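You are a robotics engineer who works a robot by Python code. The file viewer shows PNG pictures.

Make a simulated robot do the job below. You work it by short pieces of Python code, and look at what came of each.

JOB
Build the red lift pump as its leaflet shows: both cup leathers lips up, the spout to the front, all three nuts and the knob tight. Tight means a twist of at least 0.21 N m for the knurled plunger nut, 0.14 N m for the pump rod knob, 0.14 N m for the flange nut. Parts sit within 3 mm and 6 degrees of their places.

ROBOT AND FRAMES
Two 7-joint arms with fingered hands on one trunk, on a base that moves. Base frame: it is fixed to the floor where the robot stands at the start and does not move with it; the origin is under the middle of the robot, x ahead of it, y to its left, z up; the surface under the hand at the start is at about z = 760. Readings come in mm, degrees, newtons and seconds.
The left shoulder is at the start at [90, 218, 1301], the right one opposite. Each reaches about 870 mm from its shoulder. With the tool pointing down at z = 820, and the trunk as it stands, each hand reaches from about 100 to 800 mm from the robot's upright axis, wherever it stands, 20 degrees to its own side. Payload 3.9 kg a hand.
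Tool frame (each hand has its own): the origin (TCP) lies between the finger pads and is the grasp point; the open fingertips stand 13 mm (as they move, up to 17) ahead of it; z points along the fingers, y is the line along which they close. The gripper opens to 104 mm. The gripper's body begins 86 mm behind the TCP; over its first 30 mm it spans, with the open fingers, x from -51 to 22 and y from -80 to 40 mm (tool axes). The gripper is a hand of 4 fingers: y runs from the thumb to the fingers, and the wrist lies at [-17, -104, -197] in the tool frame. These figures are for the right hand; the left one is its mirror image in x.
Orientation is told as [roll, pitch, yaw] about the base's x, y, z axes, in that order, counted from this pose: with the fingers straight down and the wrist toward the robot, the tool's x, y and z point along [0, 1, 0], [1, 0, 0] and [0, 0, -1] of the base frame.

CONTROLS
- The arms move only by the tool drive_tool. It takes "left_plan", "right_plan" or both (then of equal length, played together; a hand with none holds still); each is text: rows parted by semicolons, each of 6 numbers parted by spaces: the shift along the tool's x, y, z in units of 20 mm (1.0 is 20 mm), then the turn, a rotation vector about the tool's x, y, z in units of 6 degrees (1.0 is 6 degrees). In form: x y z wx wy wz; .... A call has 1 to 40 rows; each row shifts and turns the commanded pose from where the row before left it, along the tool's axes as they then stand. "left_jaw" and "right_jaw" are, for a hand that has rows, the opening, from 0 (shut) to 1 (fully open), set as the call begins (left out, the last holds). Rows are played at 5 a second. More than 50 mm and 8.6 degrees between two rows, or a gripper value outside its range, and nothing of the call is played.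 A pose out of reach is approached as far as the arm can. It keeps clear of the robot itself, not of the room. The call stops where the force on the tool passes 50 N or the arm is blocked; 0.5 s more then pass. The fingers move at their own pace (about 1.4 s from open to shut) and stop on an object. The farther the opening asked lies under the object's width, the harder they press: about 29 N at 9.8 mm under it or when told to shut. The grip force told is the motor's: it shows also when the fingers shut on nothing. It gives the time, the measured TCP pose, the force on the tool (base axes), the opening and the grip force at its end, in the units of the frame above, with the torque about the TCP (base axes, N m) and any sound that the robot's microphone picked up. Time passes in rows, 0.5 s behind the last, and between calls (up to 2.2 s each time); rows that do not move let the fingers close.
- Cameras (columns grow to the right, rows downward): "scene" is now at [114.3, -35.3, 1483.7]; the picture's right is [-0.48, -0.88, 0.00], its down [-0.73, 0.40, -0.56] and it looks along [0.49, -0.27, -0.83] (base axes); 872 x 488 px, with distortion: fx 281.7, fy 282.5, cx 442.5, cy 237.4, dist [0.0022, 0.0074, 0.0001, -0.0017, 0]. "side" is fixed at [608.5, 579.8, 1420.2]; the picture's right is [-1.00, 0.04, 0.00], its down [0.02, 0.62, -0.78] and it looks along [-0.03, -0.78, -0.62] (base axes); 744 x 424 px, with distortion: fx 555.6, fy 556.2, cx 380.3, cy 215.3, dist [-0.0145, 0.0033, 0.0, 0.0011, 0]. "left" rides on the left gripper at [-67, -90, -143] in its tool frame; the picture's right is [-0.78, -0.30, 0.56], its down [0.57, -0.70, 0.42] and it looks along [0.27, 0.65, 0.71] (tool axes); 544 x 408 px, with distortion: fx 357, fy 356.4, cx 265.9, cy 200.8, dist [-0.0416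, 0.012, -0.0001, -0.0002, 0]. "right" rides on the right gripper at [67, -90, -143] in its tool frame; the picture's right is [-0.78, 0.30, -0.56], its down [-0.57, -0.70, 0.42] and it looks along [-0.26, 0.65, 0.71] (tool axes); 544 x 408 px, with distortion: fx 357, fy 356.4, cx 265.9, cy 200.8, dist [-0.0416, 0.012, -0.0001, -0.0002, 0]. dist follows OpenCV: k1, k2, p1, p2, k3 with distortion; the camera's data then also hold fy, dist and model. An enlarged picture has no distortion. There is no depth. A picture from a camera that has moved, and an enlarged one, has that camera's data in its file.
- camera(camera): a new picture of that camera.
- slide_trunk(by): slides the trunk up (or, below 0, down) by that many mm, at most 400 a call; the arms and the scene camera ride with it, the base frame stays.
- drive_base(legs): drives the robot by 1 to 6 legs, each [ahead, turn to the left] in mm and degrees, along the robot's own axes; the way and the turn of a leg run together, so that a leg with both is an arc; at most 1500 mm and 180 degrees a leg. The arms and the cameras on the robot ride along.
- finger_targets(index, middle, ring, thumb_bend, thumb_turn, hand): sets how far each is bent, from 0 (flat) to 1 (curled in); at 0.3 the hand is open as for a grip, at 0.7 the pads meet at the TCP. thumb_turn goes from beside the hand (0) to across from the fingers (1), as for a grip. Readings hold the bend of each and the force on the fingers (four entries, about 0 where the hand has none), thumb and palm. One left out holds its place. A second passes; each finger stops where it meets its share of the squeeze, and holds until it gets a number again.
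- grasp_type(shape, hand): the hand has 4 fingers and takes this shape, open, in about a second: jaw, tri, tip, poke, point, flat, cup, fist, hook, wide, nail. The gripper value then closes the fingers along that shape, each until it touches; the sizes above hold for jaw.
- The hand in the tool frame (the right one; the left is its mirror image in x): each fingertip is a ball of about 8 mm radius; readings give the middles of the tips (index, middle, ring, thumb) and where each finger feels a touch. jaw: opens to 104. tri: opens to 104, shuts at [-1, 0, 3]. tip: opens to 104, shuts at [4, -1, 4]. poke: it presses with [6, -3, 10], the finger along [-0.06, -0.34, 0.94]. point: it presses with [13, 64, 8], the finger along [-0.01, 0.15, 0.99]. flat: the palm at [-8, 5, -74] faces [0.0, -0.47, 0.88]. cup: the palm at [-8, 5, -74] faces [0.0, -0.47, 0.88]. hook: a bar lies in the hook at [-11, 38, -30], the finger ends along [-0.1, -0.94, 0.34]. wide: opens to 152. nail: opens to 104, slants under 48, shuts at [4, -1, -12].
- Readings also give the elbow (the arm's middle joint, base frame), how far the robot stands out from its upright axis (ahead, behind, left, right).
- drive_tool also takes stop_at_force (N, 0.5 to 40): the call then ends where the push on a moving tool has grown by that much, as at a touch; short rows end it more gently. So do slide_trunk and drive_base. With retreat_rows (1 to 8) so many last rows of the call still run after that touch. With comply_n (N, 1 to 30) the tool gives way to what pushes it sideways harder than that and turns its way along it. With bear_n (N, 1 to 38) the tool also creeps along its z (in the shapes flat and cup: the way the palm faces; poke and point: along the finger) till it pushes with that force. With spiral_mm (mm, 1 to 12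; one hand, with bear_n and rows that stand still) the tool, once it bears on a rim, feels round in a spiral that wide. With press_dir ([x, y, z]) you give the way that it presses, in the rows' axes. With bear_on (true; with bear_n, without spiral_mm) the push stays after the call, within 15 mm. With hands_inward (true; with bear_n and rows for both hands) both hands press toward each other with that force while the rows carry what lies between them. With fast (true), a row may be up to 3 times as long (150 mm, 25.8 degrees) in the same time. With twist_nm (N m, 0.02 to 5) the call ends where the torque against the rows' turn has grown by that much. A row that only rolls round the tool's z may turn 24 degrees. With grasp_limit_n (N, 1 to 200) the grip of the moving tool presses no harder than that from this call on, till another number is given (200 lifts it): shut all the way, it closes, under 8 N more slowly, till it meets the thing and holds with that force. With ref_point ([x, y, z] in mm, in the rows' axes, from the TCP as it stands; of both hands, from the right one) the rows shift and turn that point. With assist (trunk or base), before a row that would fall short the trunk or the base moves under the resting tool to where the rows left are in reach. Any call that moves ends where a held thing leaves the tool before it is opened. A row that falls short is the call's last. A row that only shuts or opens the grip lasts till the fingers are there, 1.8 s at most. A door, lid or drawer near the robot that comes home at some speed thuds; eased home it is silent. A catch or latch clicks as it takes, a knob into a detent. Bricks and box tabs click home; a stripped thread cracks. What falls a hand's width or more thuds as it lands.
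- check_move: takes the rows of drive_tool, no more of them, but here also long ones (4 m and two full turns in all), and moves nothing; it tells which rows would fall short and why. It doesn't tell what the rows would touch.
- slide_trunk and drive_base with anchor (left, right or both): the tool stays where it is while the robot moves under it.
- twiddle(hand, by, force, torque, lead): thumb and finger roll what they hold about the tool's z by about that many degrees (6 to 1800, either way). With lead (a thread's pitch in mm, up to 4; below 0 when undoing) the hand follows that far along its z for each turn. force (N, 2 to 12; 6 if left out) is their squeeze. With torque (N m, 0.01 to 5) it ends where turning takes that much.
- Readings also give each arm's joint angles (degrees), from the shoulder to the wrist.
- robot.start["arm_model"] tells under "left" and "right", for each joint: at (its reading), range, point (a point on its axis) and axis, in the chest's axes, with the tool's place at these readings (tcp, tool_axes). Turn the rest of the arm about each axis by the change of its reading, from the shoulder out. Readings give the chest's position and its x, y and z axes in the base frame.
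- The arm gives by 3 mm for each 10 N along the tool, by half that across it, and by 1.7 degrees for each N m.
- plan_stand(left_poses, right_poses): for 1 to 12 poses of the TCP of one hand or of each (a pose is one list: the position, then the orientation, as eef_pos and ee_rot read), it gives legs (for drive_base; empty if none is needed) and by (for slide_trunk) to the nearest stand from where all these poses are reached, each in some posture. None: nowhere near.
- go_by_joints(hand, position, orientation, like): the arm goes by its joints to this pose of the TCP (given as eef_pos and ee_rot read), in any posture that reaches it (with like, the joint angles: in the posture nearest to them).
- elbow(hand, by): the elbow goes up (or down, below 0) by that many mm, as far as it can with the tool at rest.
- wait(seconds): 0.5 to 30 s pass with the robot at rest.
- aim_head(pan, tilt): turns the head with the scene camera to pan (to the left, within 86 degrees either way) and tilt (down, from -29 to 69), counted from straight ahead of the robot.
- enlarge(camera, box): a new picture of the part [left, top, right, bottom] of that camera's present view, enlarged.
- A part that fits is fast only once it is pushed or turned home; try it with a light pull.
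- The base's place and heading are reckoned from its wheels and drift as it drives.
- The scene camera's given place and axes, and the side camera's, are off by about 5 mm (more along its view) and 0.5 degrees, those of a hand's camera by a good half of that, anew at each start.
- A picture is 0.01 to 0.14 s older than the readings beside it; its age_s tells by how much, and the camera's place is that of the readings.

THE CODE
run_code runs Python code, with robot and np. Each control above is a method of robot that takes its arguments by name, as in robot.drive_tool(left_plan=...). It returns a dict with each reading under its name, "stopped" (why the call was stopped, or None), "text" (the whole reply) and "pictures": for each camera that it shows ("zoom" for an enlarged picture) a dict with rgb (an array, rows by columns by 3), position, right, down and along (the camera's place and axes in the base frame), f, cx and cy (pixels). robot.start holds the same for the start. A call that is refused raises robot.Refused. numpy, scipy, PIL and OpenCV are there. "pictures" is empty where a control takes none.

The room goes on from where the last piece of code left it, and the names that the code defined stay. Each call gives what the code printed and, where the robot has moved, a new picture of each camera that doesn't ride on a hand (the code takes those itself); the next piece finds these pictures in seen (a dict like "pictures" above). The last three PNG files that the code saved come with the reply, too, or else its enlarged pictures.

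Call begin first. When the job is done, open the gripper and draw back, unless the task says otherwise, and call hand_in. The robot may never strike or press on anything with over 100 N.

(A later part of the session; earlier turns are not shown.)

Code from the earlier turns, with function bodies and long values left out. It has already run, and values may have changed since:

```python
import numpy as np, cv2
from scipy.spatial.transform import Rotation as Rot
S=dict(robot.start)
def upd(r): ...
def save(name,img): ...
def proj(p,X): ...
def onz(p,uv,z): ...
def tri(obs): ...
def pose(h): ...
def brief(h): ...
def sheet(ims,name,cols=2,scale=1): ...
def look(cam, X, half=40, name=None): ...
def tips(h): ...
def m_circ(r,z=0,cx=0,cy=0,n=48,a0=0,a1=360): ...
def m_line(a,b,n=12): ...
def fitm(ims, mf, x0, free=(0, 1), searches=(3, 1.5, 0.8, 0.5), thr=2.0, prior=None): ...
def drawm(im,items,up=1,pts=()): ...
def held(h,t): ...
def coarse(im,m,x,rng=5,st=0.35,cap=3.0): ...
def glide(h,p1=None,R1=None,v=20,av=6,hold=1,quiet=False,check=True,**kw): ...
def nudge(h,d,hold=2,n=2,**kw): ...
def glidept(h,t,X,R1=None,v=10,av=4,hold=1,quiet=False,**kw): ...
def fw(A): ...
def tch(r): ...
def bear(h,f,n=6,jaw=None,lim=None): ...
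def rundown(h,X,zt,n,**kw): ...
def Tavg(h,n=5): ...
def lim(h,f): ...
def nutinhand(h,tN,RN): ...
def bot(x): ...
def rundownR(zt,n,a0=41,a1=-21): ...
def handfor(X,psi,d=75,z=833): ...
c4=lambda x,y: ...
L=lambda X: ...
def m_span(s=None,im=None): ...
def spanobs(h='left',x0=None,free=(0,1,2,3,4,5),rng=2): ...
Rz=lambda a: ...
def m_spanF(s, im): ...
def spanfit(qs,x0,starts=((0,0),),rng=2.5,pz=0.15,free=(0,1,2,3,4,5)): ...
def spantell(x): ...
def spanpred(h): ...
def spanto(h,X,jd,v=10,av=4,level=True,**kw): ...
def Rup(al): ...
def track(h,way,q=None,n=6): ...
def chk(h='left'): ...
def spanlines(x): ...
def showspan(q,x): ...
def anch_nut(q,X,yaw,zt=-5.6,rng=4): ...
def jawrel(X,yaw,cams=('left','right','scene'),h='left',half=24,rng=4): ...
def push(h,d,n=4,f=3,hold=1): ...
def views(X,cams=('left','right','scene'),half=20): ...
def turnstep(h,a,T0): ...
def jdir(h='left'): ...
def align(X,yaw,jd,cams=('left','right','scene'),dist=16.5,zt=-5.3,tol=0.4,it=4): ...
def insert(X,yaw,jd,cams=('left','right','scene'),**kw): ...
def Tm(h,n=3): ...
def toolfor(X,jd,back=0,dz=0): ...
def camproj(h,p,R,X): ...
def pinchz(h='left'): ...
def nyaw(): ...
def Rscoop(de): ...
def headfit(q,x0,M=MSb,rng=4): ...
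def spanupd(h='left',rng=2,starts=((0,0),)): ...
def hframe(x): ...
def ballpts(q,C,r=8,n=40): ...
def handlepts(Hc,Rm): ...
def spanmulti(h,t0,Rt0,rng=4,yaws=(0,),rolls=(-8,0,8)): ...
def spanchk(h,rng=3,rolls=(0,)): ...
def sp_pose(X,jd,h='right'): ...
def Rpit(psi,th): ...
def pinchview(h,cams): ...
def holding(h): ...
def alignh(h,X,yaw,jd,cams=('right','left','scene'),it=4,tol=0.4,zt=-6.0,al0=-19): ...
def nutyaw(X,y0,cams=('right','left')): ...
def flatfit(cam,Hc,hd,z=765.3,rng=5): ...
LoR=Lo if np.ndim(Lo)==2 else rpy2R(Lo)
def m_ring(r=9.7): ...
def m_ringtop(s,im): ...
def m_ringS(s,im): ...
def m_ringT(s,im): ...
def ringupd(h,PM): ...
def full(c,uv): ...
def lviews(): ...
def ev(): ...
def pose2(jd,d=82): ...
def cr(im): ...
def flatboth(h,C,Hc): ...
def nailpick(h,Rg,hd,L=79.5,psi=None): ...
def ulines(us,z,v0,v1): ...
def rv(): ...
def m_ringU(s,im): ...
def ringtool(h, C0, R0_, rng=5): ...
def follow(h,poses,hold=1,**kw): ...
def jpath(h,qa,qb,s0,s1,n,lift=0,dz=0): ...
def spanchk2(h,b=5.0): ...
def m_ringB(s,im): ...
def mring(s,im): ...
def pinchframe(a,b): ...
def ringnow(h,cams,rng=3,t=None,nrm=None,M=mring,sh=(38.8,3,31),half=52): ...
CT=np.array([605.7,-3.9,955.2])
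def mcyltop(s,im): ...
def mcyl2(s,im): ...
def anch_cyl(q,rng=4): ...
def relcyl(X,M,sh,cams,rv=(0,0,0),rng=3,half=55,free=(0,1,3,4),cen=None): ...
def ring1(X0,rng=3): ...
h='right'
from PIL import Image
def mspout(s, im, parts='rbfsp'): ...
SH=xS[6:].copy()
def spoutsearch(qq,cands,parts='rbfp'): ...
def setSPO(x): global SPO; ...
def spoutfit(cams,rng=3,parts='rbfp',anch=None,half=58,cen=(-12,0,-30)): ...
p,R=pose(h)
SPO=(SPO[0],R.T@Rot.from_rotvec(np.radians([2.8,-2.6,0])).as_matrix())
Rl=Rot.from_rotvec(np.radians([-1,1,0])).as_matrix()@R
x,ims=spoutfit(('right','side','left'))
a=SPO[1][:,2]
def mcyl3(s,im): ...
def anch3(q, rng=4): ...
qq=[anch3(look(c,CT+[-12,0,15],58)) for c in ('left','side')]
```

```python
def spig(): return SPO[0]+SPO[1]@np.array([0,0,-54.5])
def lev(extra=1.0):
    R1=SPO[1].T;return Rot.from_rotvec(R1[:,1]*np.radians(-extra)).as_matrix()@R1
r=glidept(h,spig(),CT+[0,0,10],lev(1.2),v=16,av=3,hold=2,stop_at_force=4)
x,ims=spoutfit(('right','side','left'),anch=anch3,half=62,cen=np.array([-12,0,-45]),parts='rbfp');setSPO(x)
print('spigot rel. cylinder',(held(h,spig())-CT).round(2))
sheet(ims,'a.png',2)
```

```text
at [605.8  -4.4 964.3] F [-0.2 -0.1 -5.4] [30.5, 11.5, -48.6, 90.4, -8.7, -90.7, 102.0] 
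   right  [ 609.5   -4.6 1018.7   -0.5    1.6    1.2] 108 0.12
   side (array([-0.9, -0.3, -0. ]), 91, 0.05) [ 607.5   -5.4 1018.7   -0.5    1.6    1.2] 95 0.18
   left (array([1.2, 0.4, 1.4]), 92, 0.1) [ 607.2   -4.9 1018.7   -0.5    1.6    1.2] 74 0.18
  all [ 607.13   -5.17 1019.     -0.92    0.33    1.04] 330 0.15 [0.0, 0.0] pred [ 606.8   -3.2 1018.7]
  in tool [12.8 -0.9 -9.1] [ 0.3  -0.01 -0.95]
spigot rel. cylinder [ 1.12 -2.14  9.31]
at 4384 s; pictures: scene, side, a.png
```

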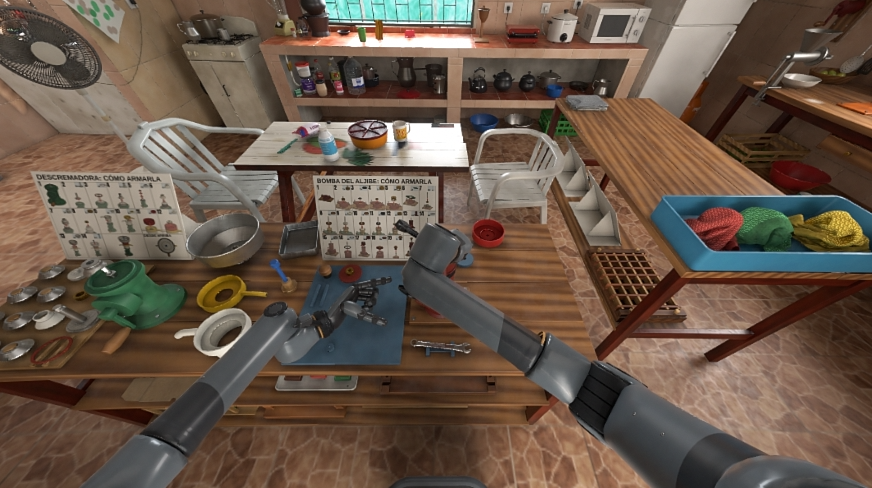

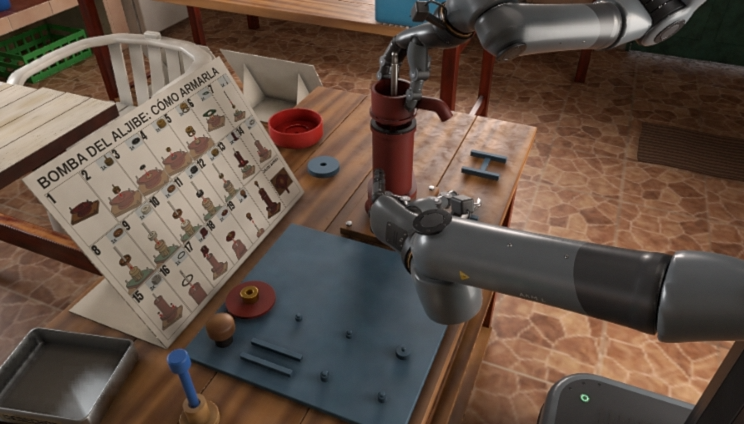

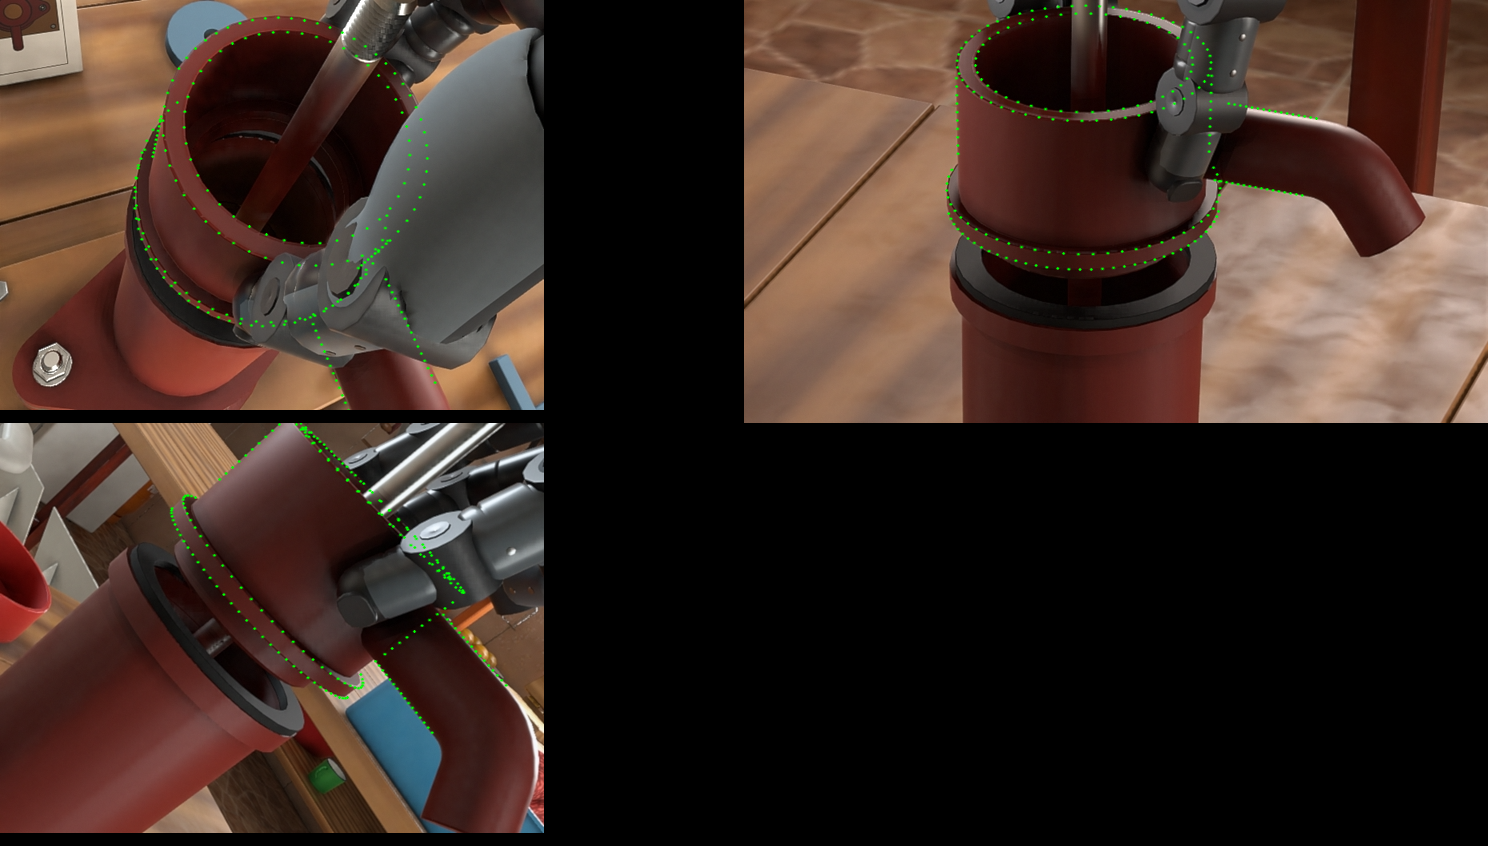

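```python
nudge(h,[-1.3,1.7,-3.6],hold=2,n=3)
x,ims=spoutfit(('right','side','left'),anch=anch3,half=62,cen=np.array([-12,0,-45]),parts='rbfp');setSPO(x)
print('spigot rel. cylinder',(held(h,spig())-CT).round(2))
sheet(ims[1:],'a.png',2)
```

```text
right  [ 606.6   -2.4 1013.5   -0.8    0.6    1.6] 102 0.14
   side (array([-0.9, -0.3, -0. ]), 94, 0.04) [ 606.2   -4.  1013.5   -0.8    0.6    1.6] 111 0.17
   left (array([1.2, 0.4, 1.3]), 88, 0.11) [ 607.7   -5.7 1013.5   -0.8    0.6    1.6] 99 0.17
  all [ 605.92   -3.46 1014.01   -0.57   -0.19    1.76] 257 0.18 [0.13, 0.13] pred [ 604.9   -1.6 1013.5]
  in tool [12.3  1.1 -9.8] [ 0.29 -0.01 -0.96]
spigot rel. cylinder [ 0.4  -0.09  4.31]
at 4385 s; pictures: scene, side, a.png
```

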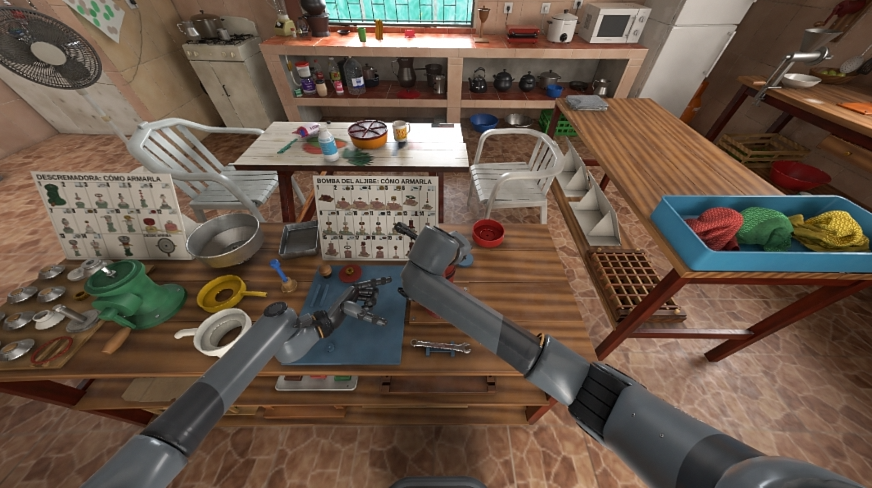

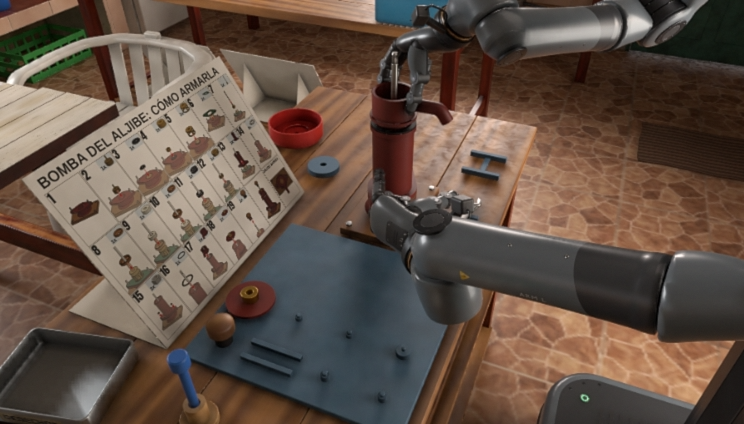

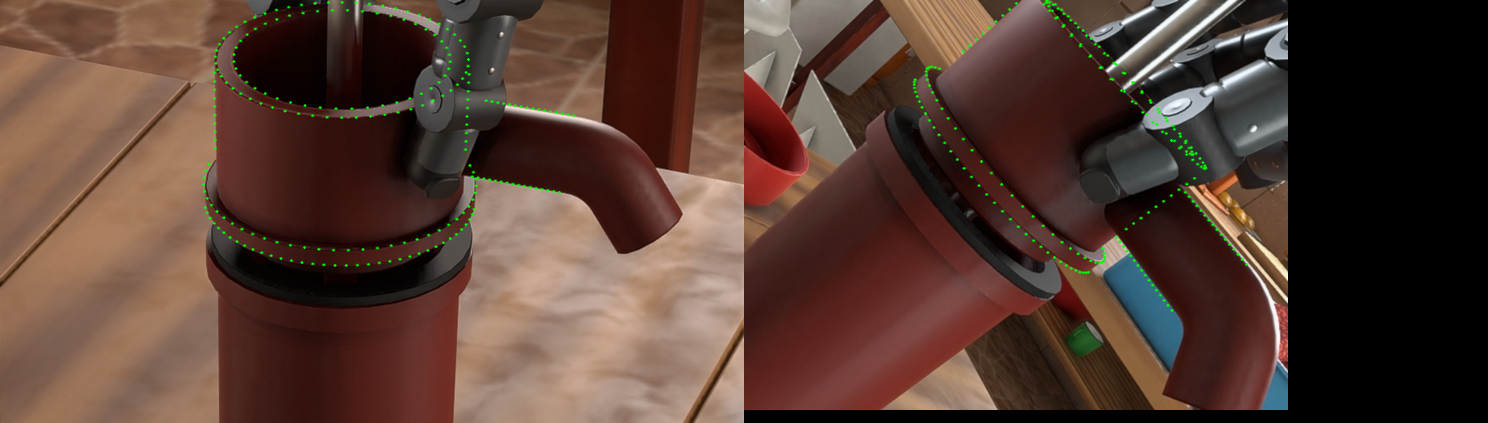

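```python
r=push(h,[-0.4,-0.2,-12.5],n=12,f=3.5,hold=1)
x,ims=spoutfit(('right','side','left'),anch=anch3,half=62,cen=np.array([-12,0,-35]),parts='rbfp');setSPO(x)
print('spigot rel. cylinder',(held(h,spig())-CT).round(2))
sheet(ims[1:],'a.png',2)
```

```text
right p [ 599.5  -13.6 1003. ] rpy [ 16.6  -0.4 -43. ] F [-2.9 -4.9  2.6] T [ 0.13 -0.05  0.  ] w 23.0 gf 25.8 ff [0.0, 0.1, 0.1, 0.0, 0.0, 0.0] stop: stopped in row 5 (right hand): the force on the tool changed by as much as was asked; the commanded pose now lies on the row's line, as far along as the tool got
   right  [ 609.7   -4.3 1015.9    0.3   -1.8    2.2] 57 0.17
   side (array([-0.8, -0.3, -0.1]), 50, 0.07) [ 609.2   -9.9 1015.9    0.3   -1.8    2.2] 34 0.22
   left (array([ 0.1, -0.5,  1.9]), 75, 0.08) [ 605.8   -4.9 1015.9    0.3   -1.8    2.2] 56 0.17
  all [ 609.72  -10.64 1015.45    0.81   -1.51    1.81] 148 0.17 [0.11, 0.11] pred [ 606.4   -7.7 1015.9]
  in tool [12.3  5.5 -9.3] [ 0.26 -0.   -0.97]
spigot rel. cylinder [ 5.44 -5.95  5.77]
at 4388 s; pictures: scene, side, a.png
```

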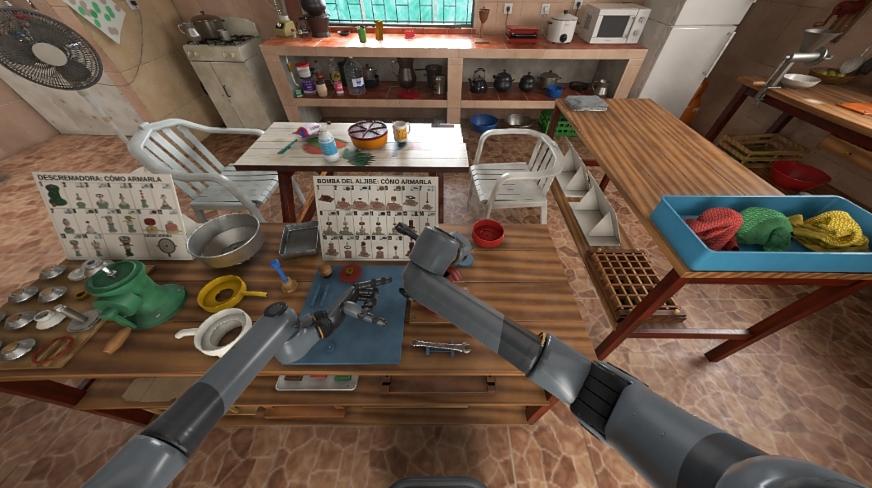

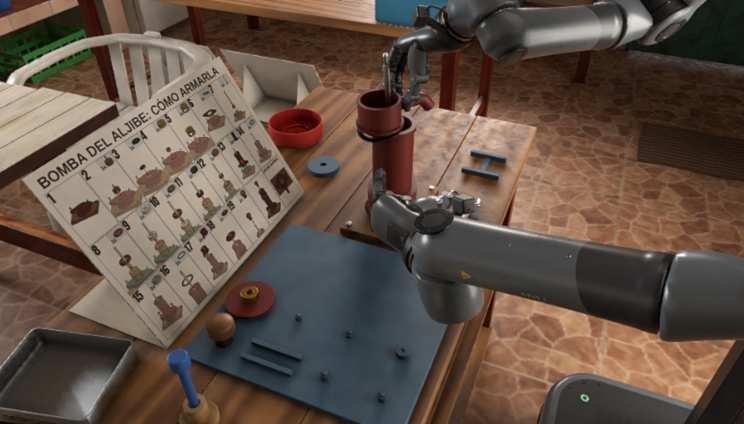

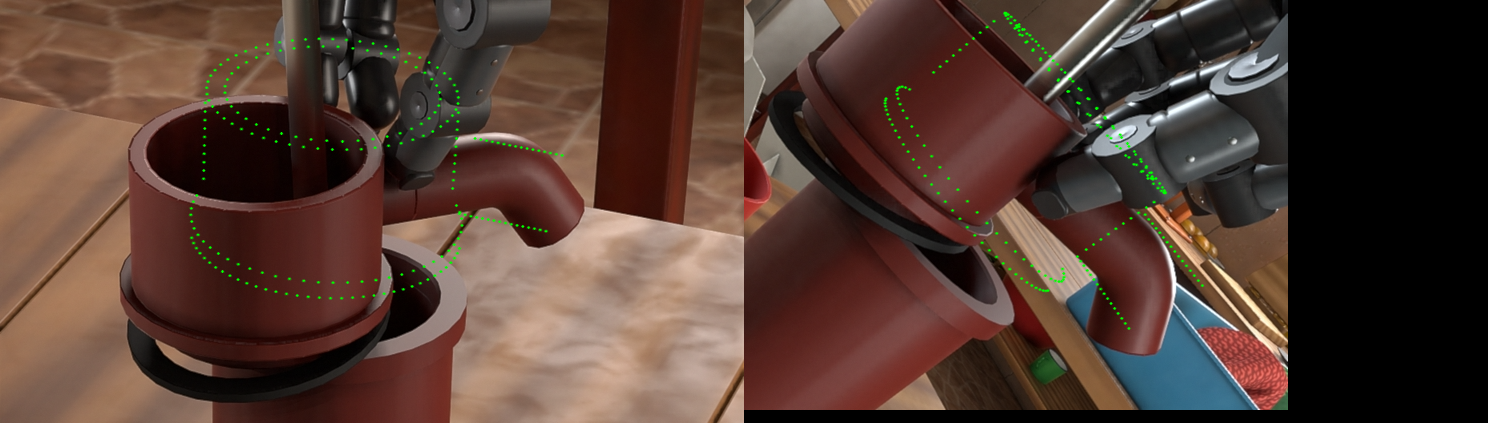

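```python
brief(h);print(tch(S),S['right_fingertips'],S['right_bend']);print((tips(h)-CT).round(1))
qs=[look(c,CT+[10,10,30],75) for c in ('right','side','left','scene')]
sheet([q['rgb'] for q in qs],'a.png',2)
q=look('side',CT+[10,10,60],85);Image.fromarray(cv2.resize(q['rgb'],None,fx=2,fy=2,interpolation=cv2.INTER_CUBIC)).save('b.png')
save('c.png',np.hstack([robot.camera(camera=c)['pictures'][c]['rgb'] for c in ('right','left')]))
```

```text
right p [ 599.5  -13.6 1003. ] rpy [ 16.6  -0.4 -43. ] F [-2.9 -4.9  2.6] T [ 0.13 -0.05  0.  ] w 23.0 gf 25.8 ff [0.0, 0.1, 0.1, 0.0, 0.0, 0.0] stop: stopped in row 5 (right hand): the force on the tool changed by as much as was asked; the commanded pose now lies on the row's line, as far along as the tool got
[] [[8.2, 13.5, 1.5], [-11.1, 11.4, -1.2], [-29.9, -3.7, -63.8], [2.3, 4.4, -5.7]] [0.7, 0.71, 1.0, 0.85, 1.0]
[[  9.3 -12.9  48.8]
 [ -5.4 -25.6  45.9]
 [-41.2 -41.3 100.4]
 [ -2.6 -12.3  54. ]]
at 4391 s; pictures: a.png, b.png, c.png
```

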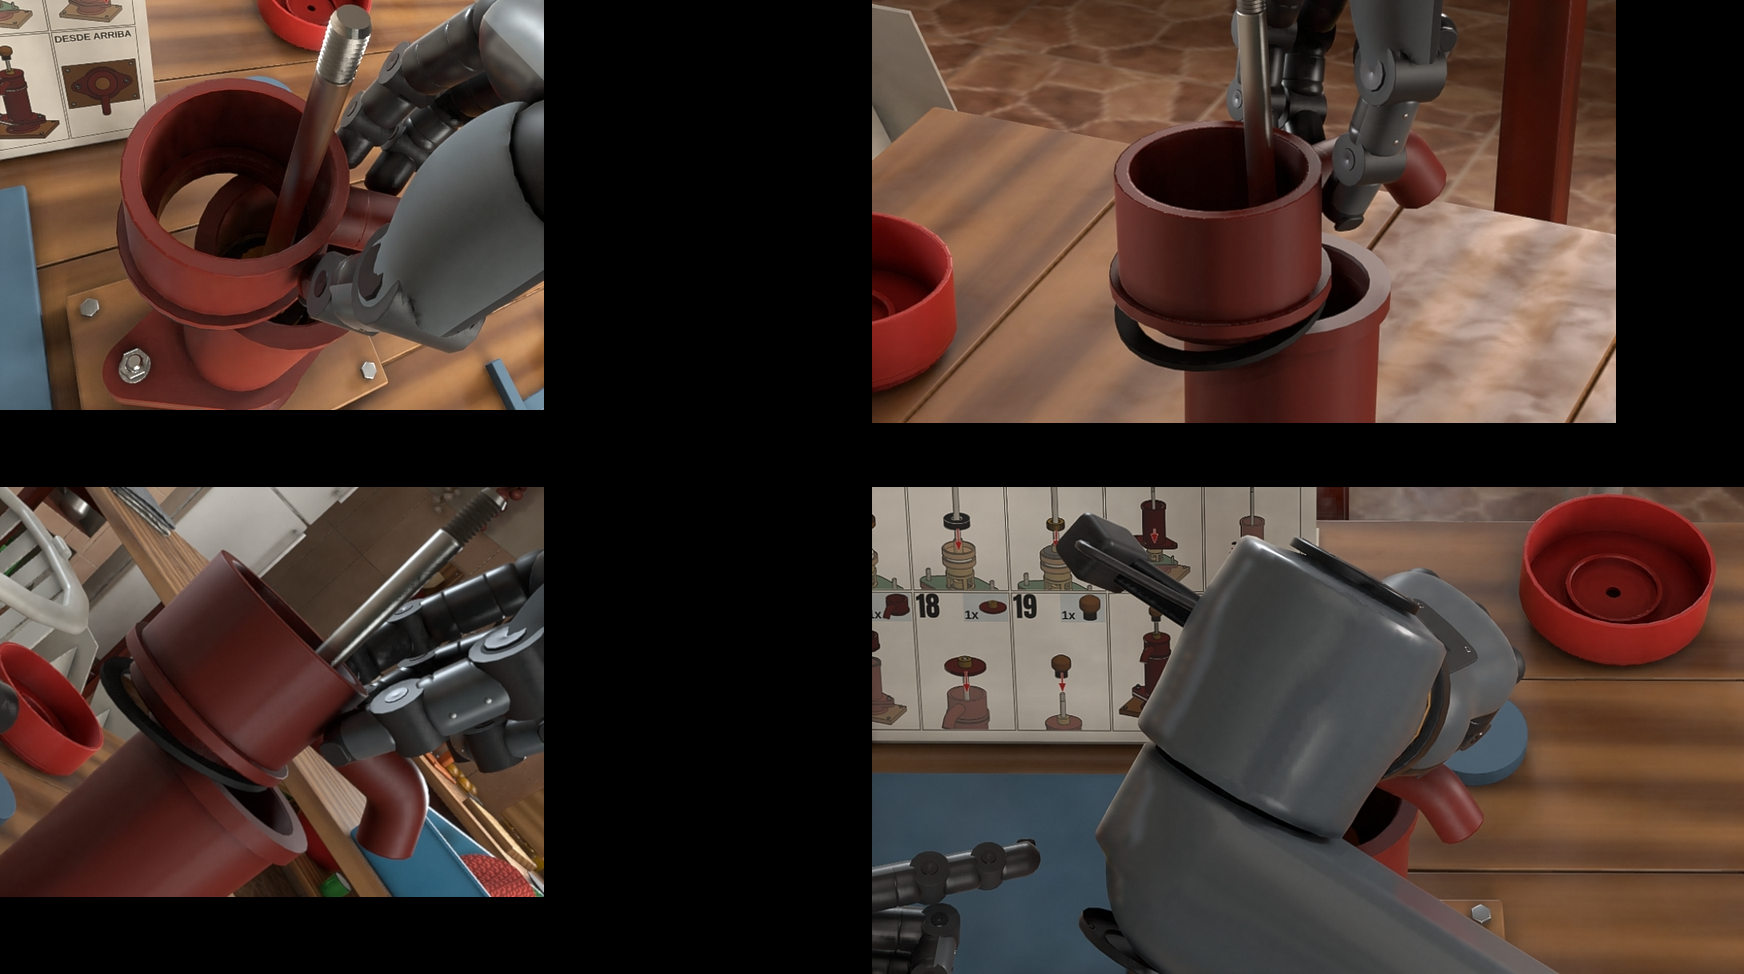

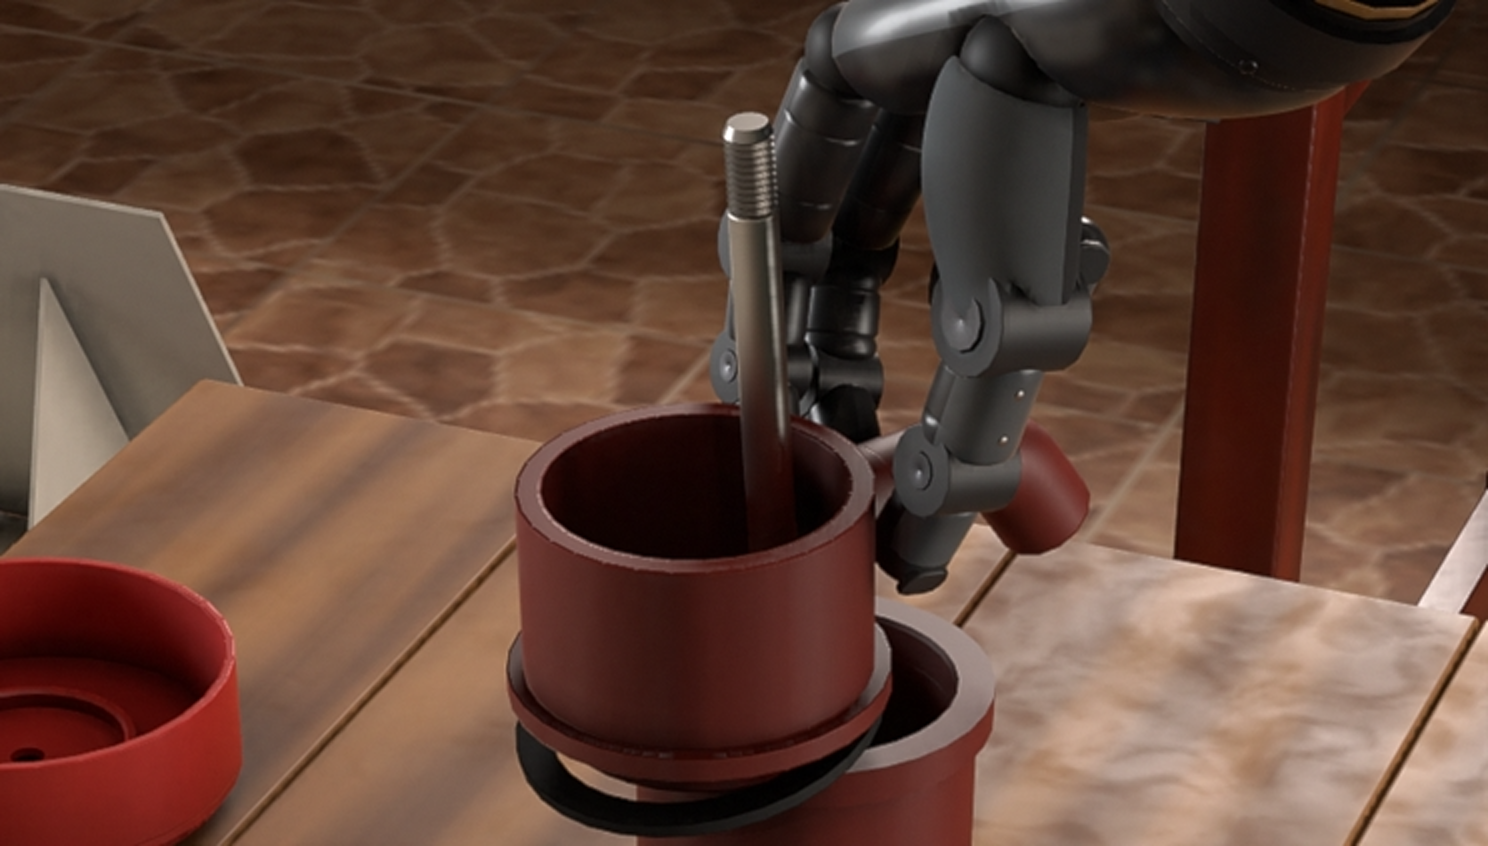

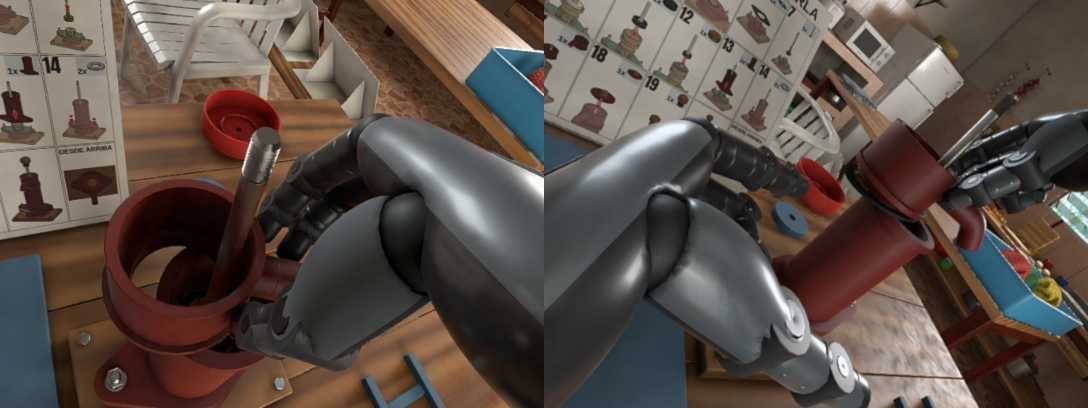

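```python
upd(robot.wait(seconds=0.5));brief(h);print(tch(S),S['right_fingertips'],S['right_bend']);print((tips(h)-CT).round(1))
qq=[look(c,CT+[10,10,25],70) for c in ('right','side','left')]
qq=[qq[0]]+[anch3(q) for q in qq[1:]];print([q.get('fit') for q in qq])
Y,e=tri([(qq[1],(352,160)),(qq[0],(235,185))]);print(Y-CT,e)
sheet([q['rgb'] for q in qq],'a.png',2)
```

```text
right p [ 598.8  -11.6 1000.2] rpy [ 16.5  -0.1 -42.6] F [-1.9 -2.5 -0.2] T [-0.08  0.05 -0.05] w 31.1 gf 0.0 ff [0.0, 0.1, 0.1, 0.0, 0.0, 0.0] stop: None
[] [[8.5, 24.2, 3.9], [-10.9, 24.2, 3.6], [-29.9, -6.8, -54.2], [-0.5, -25.5, 3.5]] [0.57, 0.57, 0.95, 0.58, 1.0]
[[ 17.2 -17.3  43.7]
 [  4.5 -31.1  38.5]
 [-41.8 -35.5  88.5]
 [-25.3   9.9  41.5]]
[None, (array([-0.8, -0.3, -0.1]), 51, 0.05), (array([ 0.1, -0.5,  1.8]), 65, 0.1)]
[10.71 27.85 52.21] [0.49, 0.49]
at 4391 s; pictures: scene, side, a.png
```

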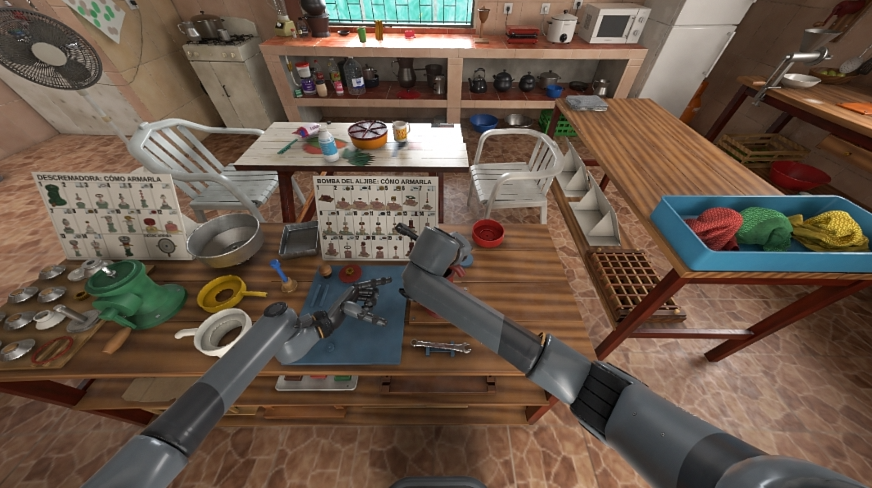

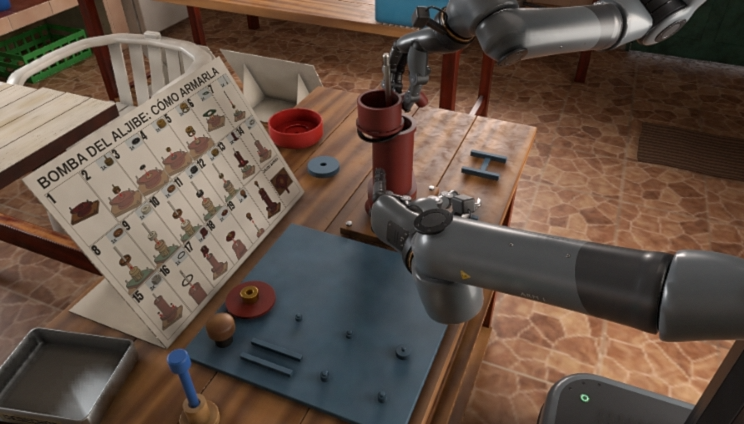

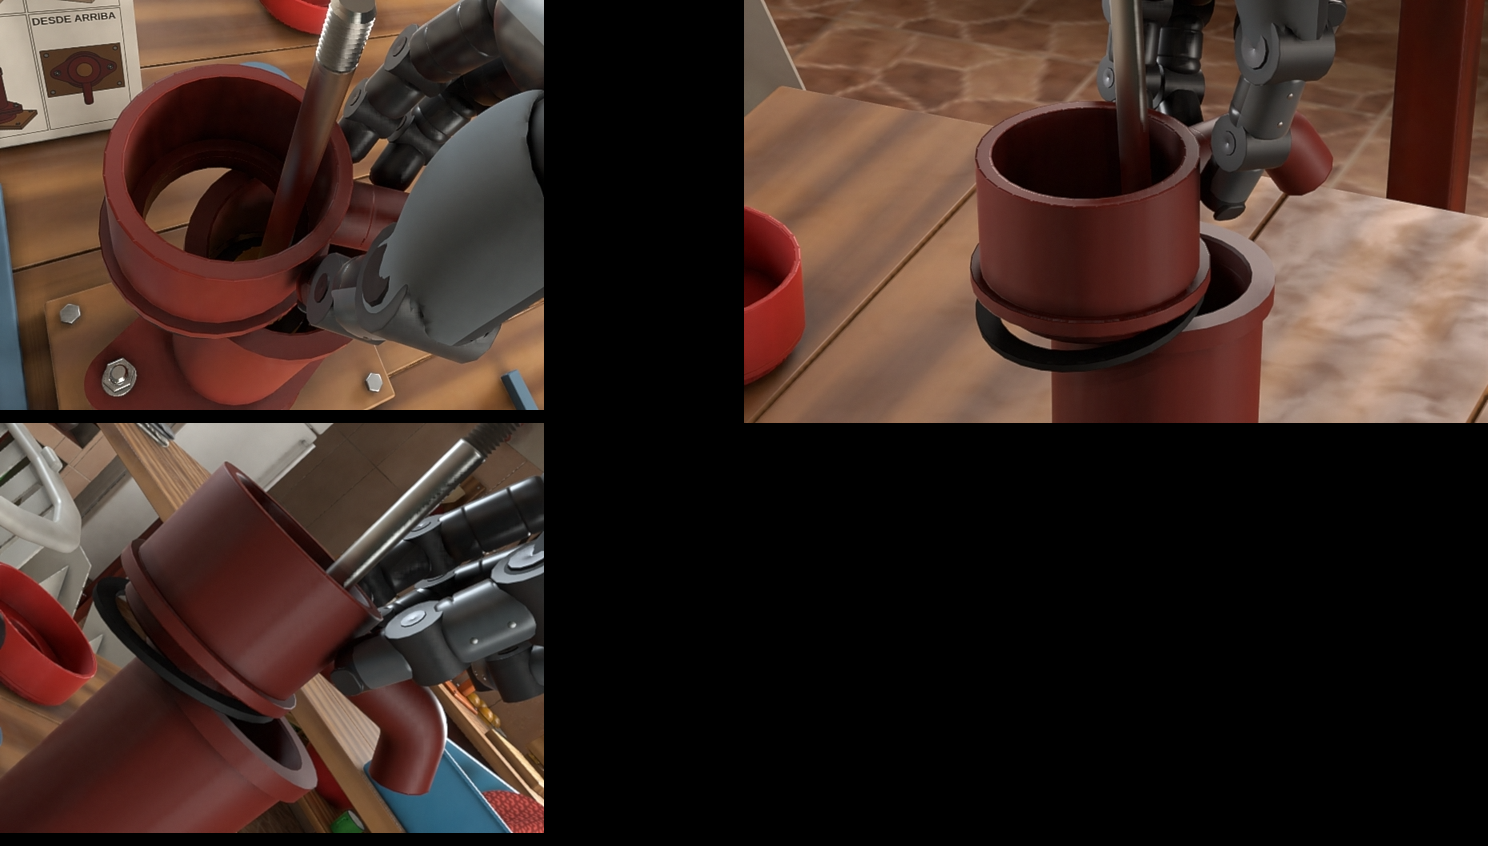

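```python
cands=[(CT+[13,28,52],Rot.from_rotvec(np.radians([a,b,0])).as_matrix()@Rz(yw)) for a,b,yw in [(0,0,58),(2,0,58),(-2,0,58),(0,2,62),(0,0,52)]]
x,ims=spoutsearch(qq,cands);xH=x.copy();print((x[:3]-CT).round(1),Rot.from_rotvec(np.radians(x[3:6])).as_matrix().round(3))
res=[]
for tilt in (10,14,18):
  for dz in (0,2,-2):
    X=CT+[12,27,dz];mring.at=X;rv=np.degrees(np.cross([0,0,1.],fw(65)*np.sin(np.radians(tilt))))
    y,n,m=fitm(qq[1:],mring,np.r_[X,rv,38.8,3,31],free=(0,1,2,3,4),searches=(4,2.5,1.5,.8,.5));res.append((n,y));print((y[:3]-CT).round(1),y[3:5].round(1),n,m)
yR=max(res,key=lambda t:t[0])[1]
sheet(ims+[drawm(q,[(mring,yR)]) for q in qq[1:]],'a.png',2)
```

```text
[ 0.  0. 58.] [ 621.8   21.  1009.1    0.2    0.9   57.4] 244 0.21 [1.41, 0.98, 0.52]
   [ 2. -1. 58.] [ 622.2   20.4 1008.4   -0.6    0.2   56.2] 287 0.18 [1.36, 1.14, 0.37]
   [-2.  1. 58.] [ 622.    21.6 1008.7   -1.1    1.3   60.1] 234 0.22 [1.61, 1.31, 0.58]
   [ 1.  2. 62.] [ 621.9   21.3 1009.1   -0.6    1.6   60.5] 248 0.22 [1.26, 0.81, 0.49]
   [ 0.  0. 52.] [ 621.8   21.  1009.2   -0.1    1.2   50.1] 244 0.22 [1.4, 1.0, 0.48]
[16.5 24.3 53.2] [[ 0.56 -0.83 -0.  ]
 [ 0.83  0.56  0.01]
 [-0.01 -0.01  1.  ]]
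[14.9 23.7 -0.4] [-6.2  7.1] 80 0.2
[14.2 24.  -0. ] [-6.5  7.9] 87 0.21
[12.7 26.1 -2.7] [-5.   4.2] 55 0.21
[14.5 23.7 -1.5] [-8.8  7.2] 79 0.18
[14.2 23.9 -0. ] [-6.5  7.9] 86 0.21
[11.6 29.3 -1.7] [-11.9   8.7] 54 0.28
[12.  30.  -1.6] [-11.8  10.2] 58 0.21
[18.1 17.4 -2.8] [-9.8  6.6] 89 0.17
[12.3 27.2 -3.3] [-12.7  11. ] 48 0.22
at 4391 s; pictures: a.png
```

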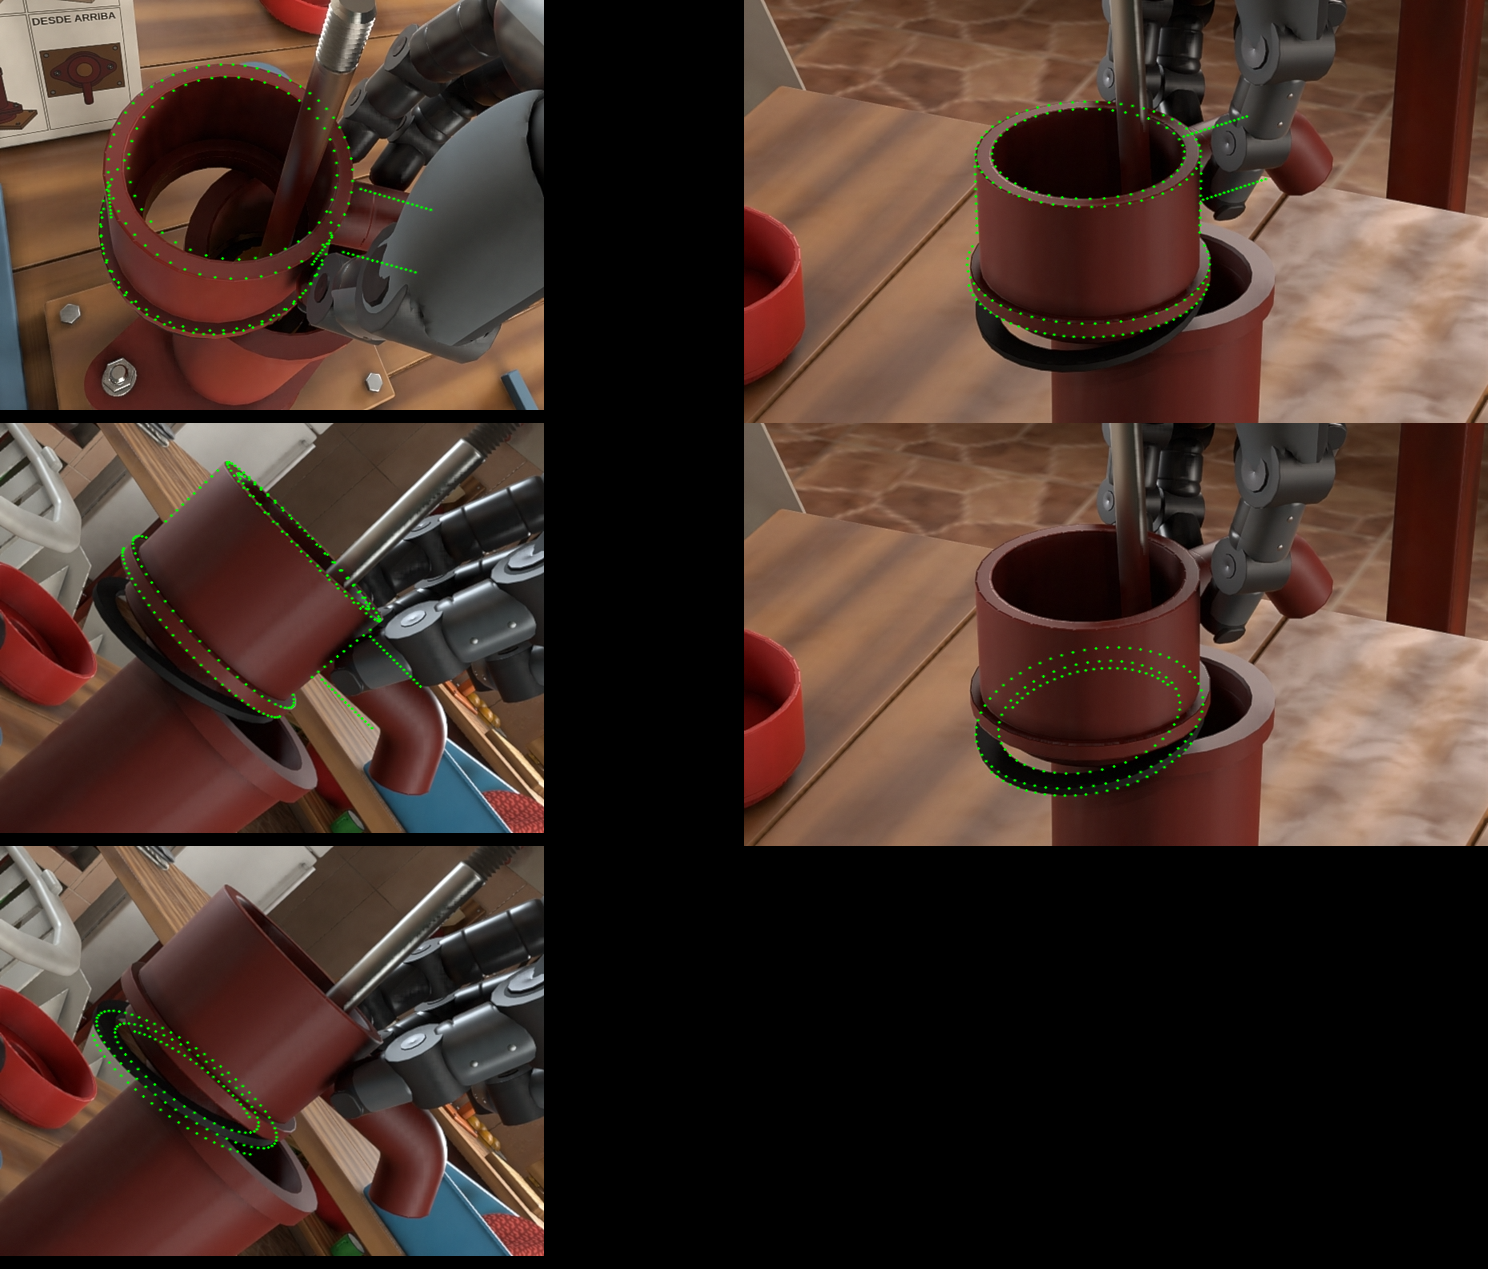

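```python
def headfit(x0,cams=('right','side','left'),dys=(0,),tilts=(0,),half=70):
    qq=[look(c,(x0[:3]+CT)/2+[0,0,0],half) for c in cams];qq=[q if c==h else anch3(q) for q,c in zip(qq,cams)]
    R0_=Rot.from_rotvec(np.radians(x0[3:6])).as_matrix();cands=[]
    for dy in dys:
        for t in tilts:
            Q=Rot.from_rotvec(-R0_[:,1]*np.radians(t)).as_matrix();piv=x0[:3]+R0_@[-11,0,-54.5]
            cands.append((piv+Q@(x0[:3]-piv),Q@R0_@Rz(dy)))
    x,ims=spoutsearch(qq,cands);Rm=Rot.from_rotvec(np.radians(x[3:6])).as_matrix()
    print('top',(x[:3]-CT).round(1),'spigot',(x[:3]+Rm@[0,0,-54.5]-CT).round(1),'yaw',np.degrees(np.arctan2(Rm[1,0],Rm[0,0])).round(1),'pipe down',np.degrees(np.arcsin(Rm[2,0])).round(1),'roll',np.degrees(np.arcsin(Rm[2,1])).round(1))
    t=(tips(h)[[0,1,3]]-x[:3])@Rm;print('  balls in head frame (t,lat,z above pipe axis)',np.c_[-t[:,0],t[:,1],t[:,2]+18].round(1).tolist())
    return x,ims
p,R=pose(h);ti=np.array(S['right_fingertips'][0])
glidept(h,ti,held(h,ti)+fw(237)*3+[0,0,-8],Rz(7)@R,v=2,av=1.5,hold=1,stop_at_force=6);brief(h)
xH,ims=headfit(xH,tilts=(0,3,6))
sheet(ims,'a.png',2)
```

```text
at [622.9 -23.4 991.4] F [-0.6 -1.7 -0.8] [28.6, 15.3, -49.9, 92.6, -6.5, -84.8, 98.4] 
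right p [597.8 -16.8 992.6] rpy [ 16.5  -0.2 -35.8] F [-0.6 -1.7 -0.8] T [-0.07  0.04 -0.04] w 30.9 gf 0.0 ff [0.1, 0.1, 0.0, 0.0, 0.1, 0.1] stop: None
   [-1.  0. 56.] [ 617.9   21.6 1009.8    0.9   -1.8   62.1] 240 0.22 [1.15, 0.85, 0.67]
   [ 1. -3. 56.] [ 617.6   21.3 1009.7    1.3   -1.7   56. ] 304 0.17 [1.65, 0.62, 1.16]
   [ 2. -5. 56.] [ 617.9   21.3 1009.7    1.6   -1.8   54.1] 306 0.18 [1.24, 0.88, 0.49]
top [12.2 25.2 54.5] spigot [13.  27.3  0.1] yaw 54.1 pipe down 2.3 roll 0.6
  balls in head frame (t,lat,z above pipe axis) [[34.1, -30.5, 1.3], [52.9, -30.6, -3.2], [42.9, 18.5, -0.6]]
at 4395 s; pictures: scene, side, a.png
```

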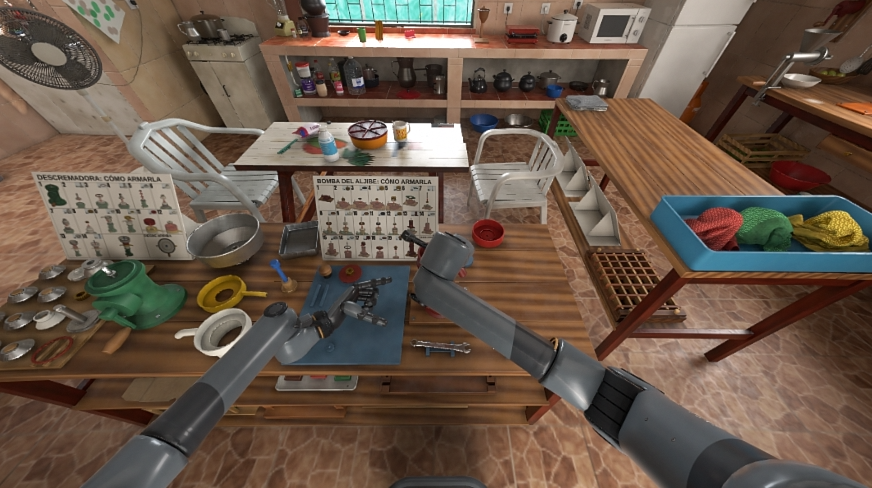

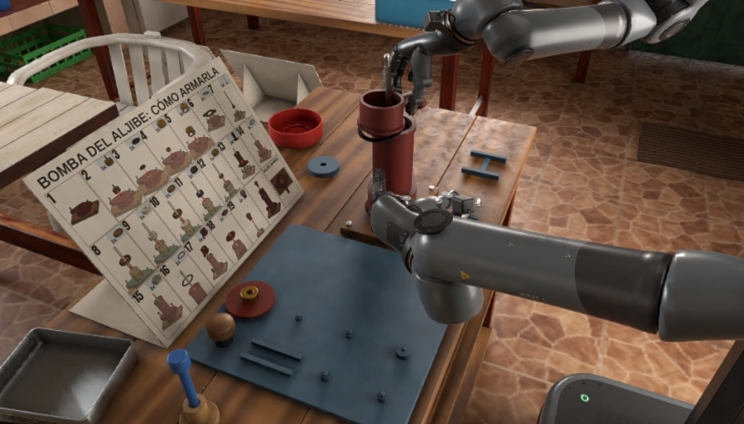

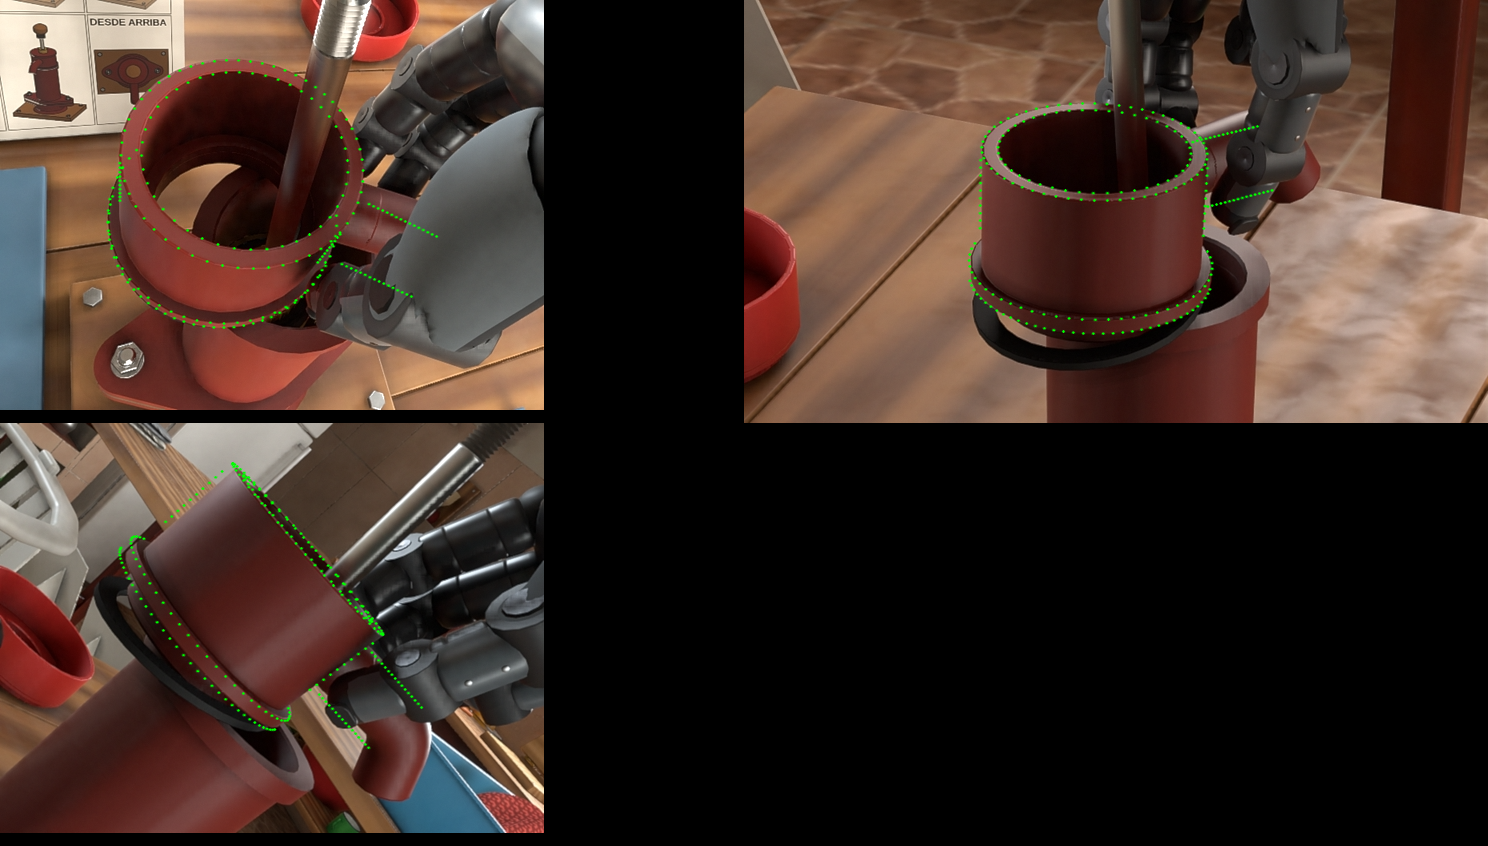

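```python
xH,ims=headfit(xH,dys=(7,10,13),tilts=(0,))
sheet(ims,'a.png',2)
```

```text
[ 2. -2. 61.] [ 615.9   18.  1009.5    2.7   -3.8   64.3] 299 0.19 [0.33, 0.48, 0.2]
   [ 1. -2. 64.] [ 615.8   18.  1009.5    2.7   -4.1   65.8] 316 0.18 [0.45, 0.5, 0.05]
   [ 1. -2. 67.] [ 614.9   16.8 1009.4    2.7   -4.    66.6] 302 0.17 [1.63, 1.05, 2.54]
top [10.1 21.9 54.3] spigot [11.9 25.9 -0. ] yaw 65.8 pipe down 4.6 roll 0.0
  balls in head frame (t,lat,z above pipe axis) [[36.3, -23.4, 2.7], [55.0, -19.7, -1.0], [35.1, 26.3, 0.9]]
at 4398 s; pictures: a.png
```

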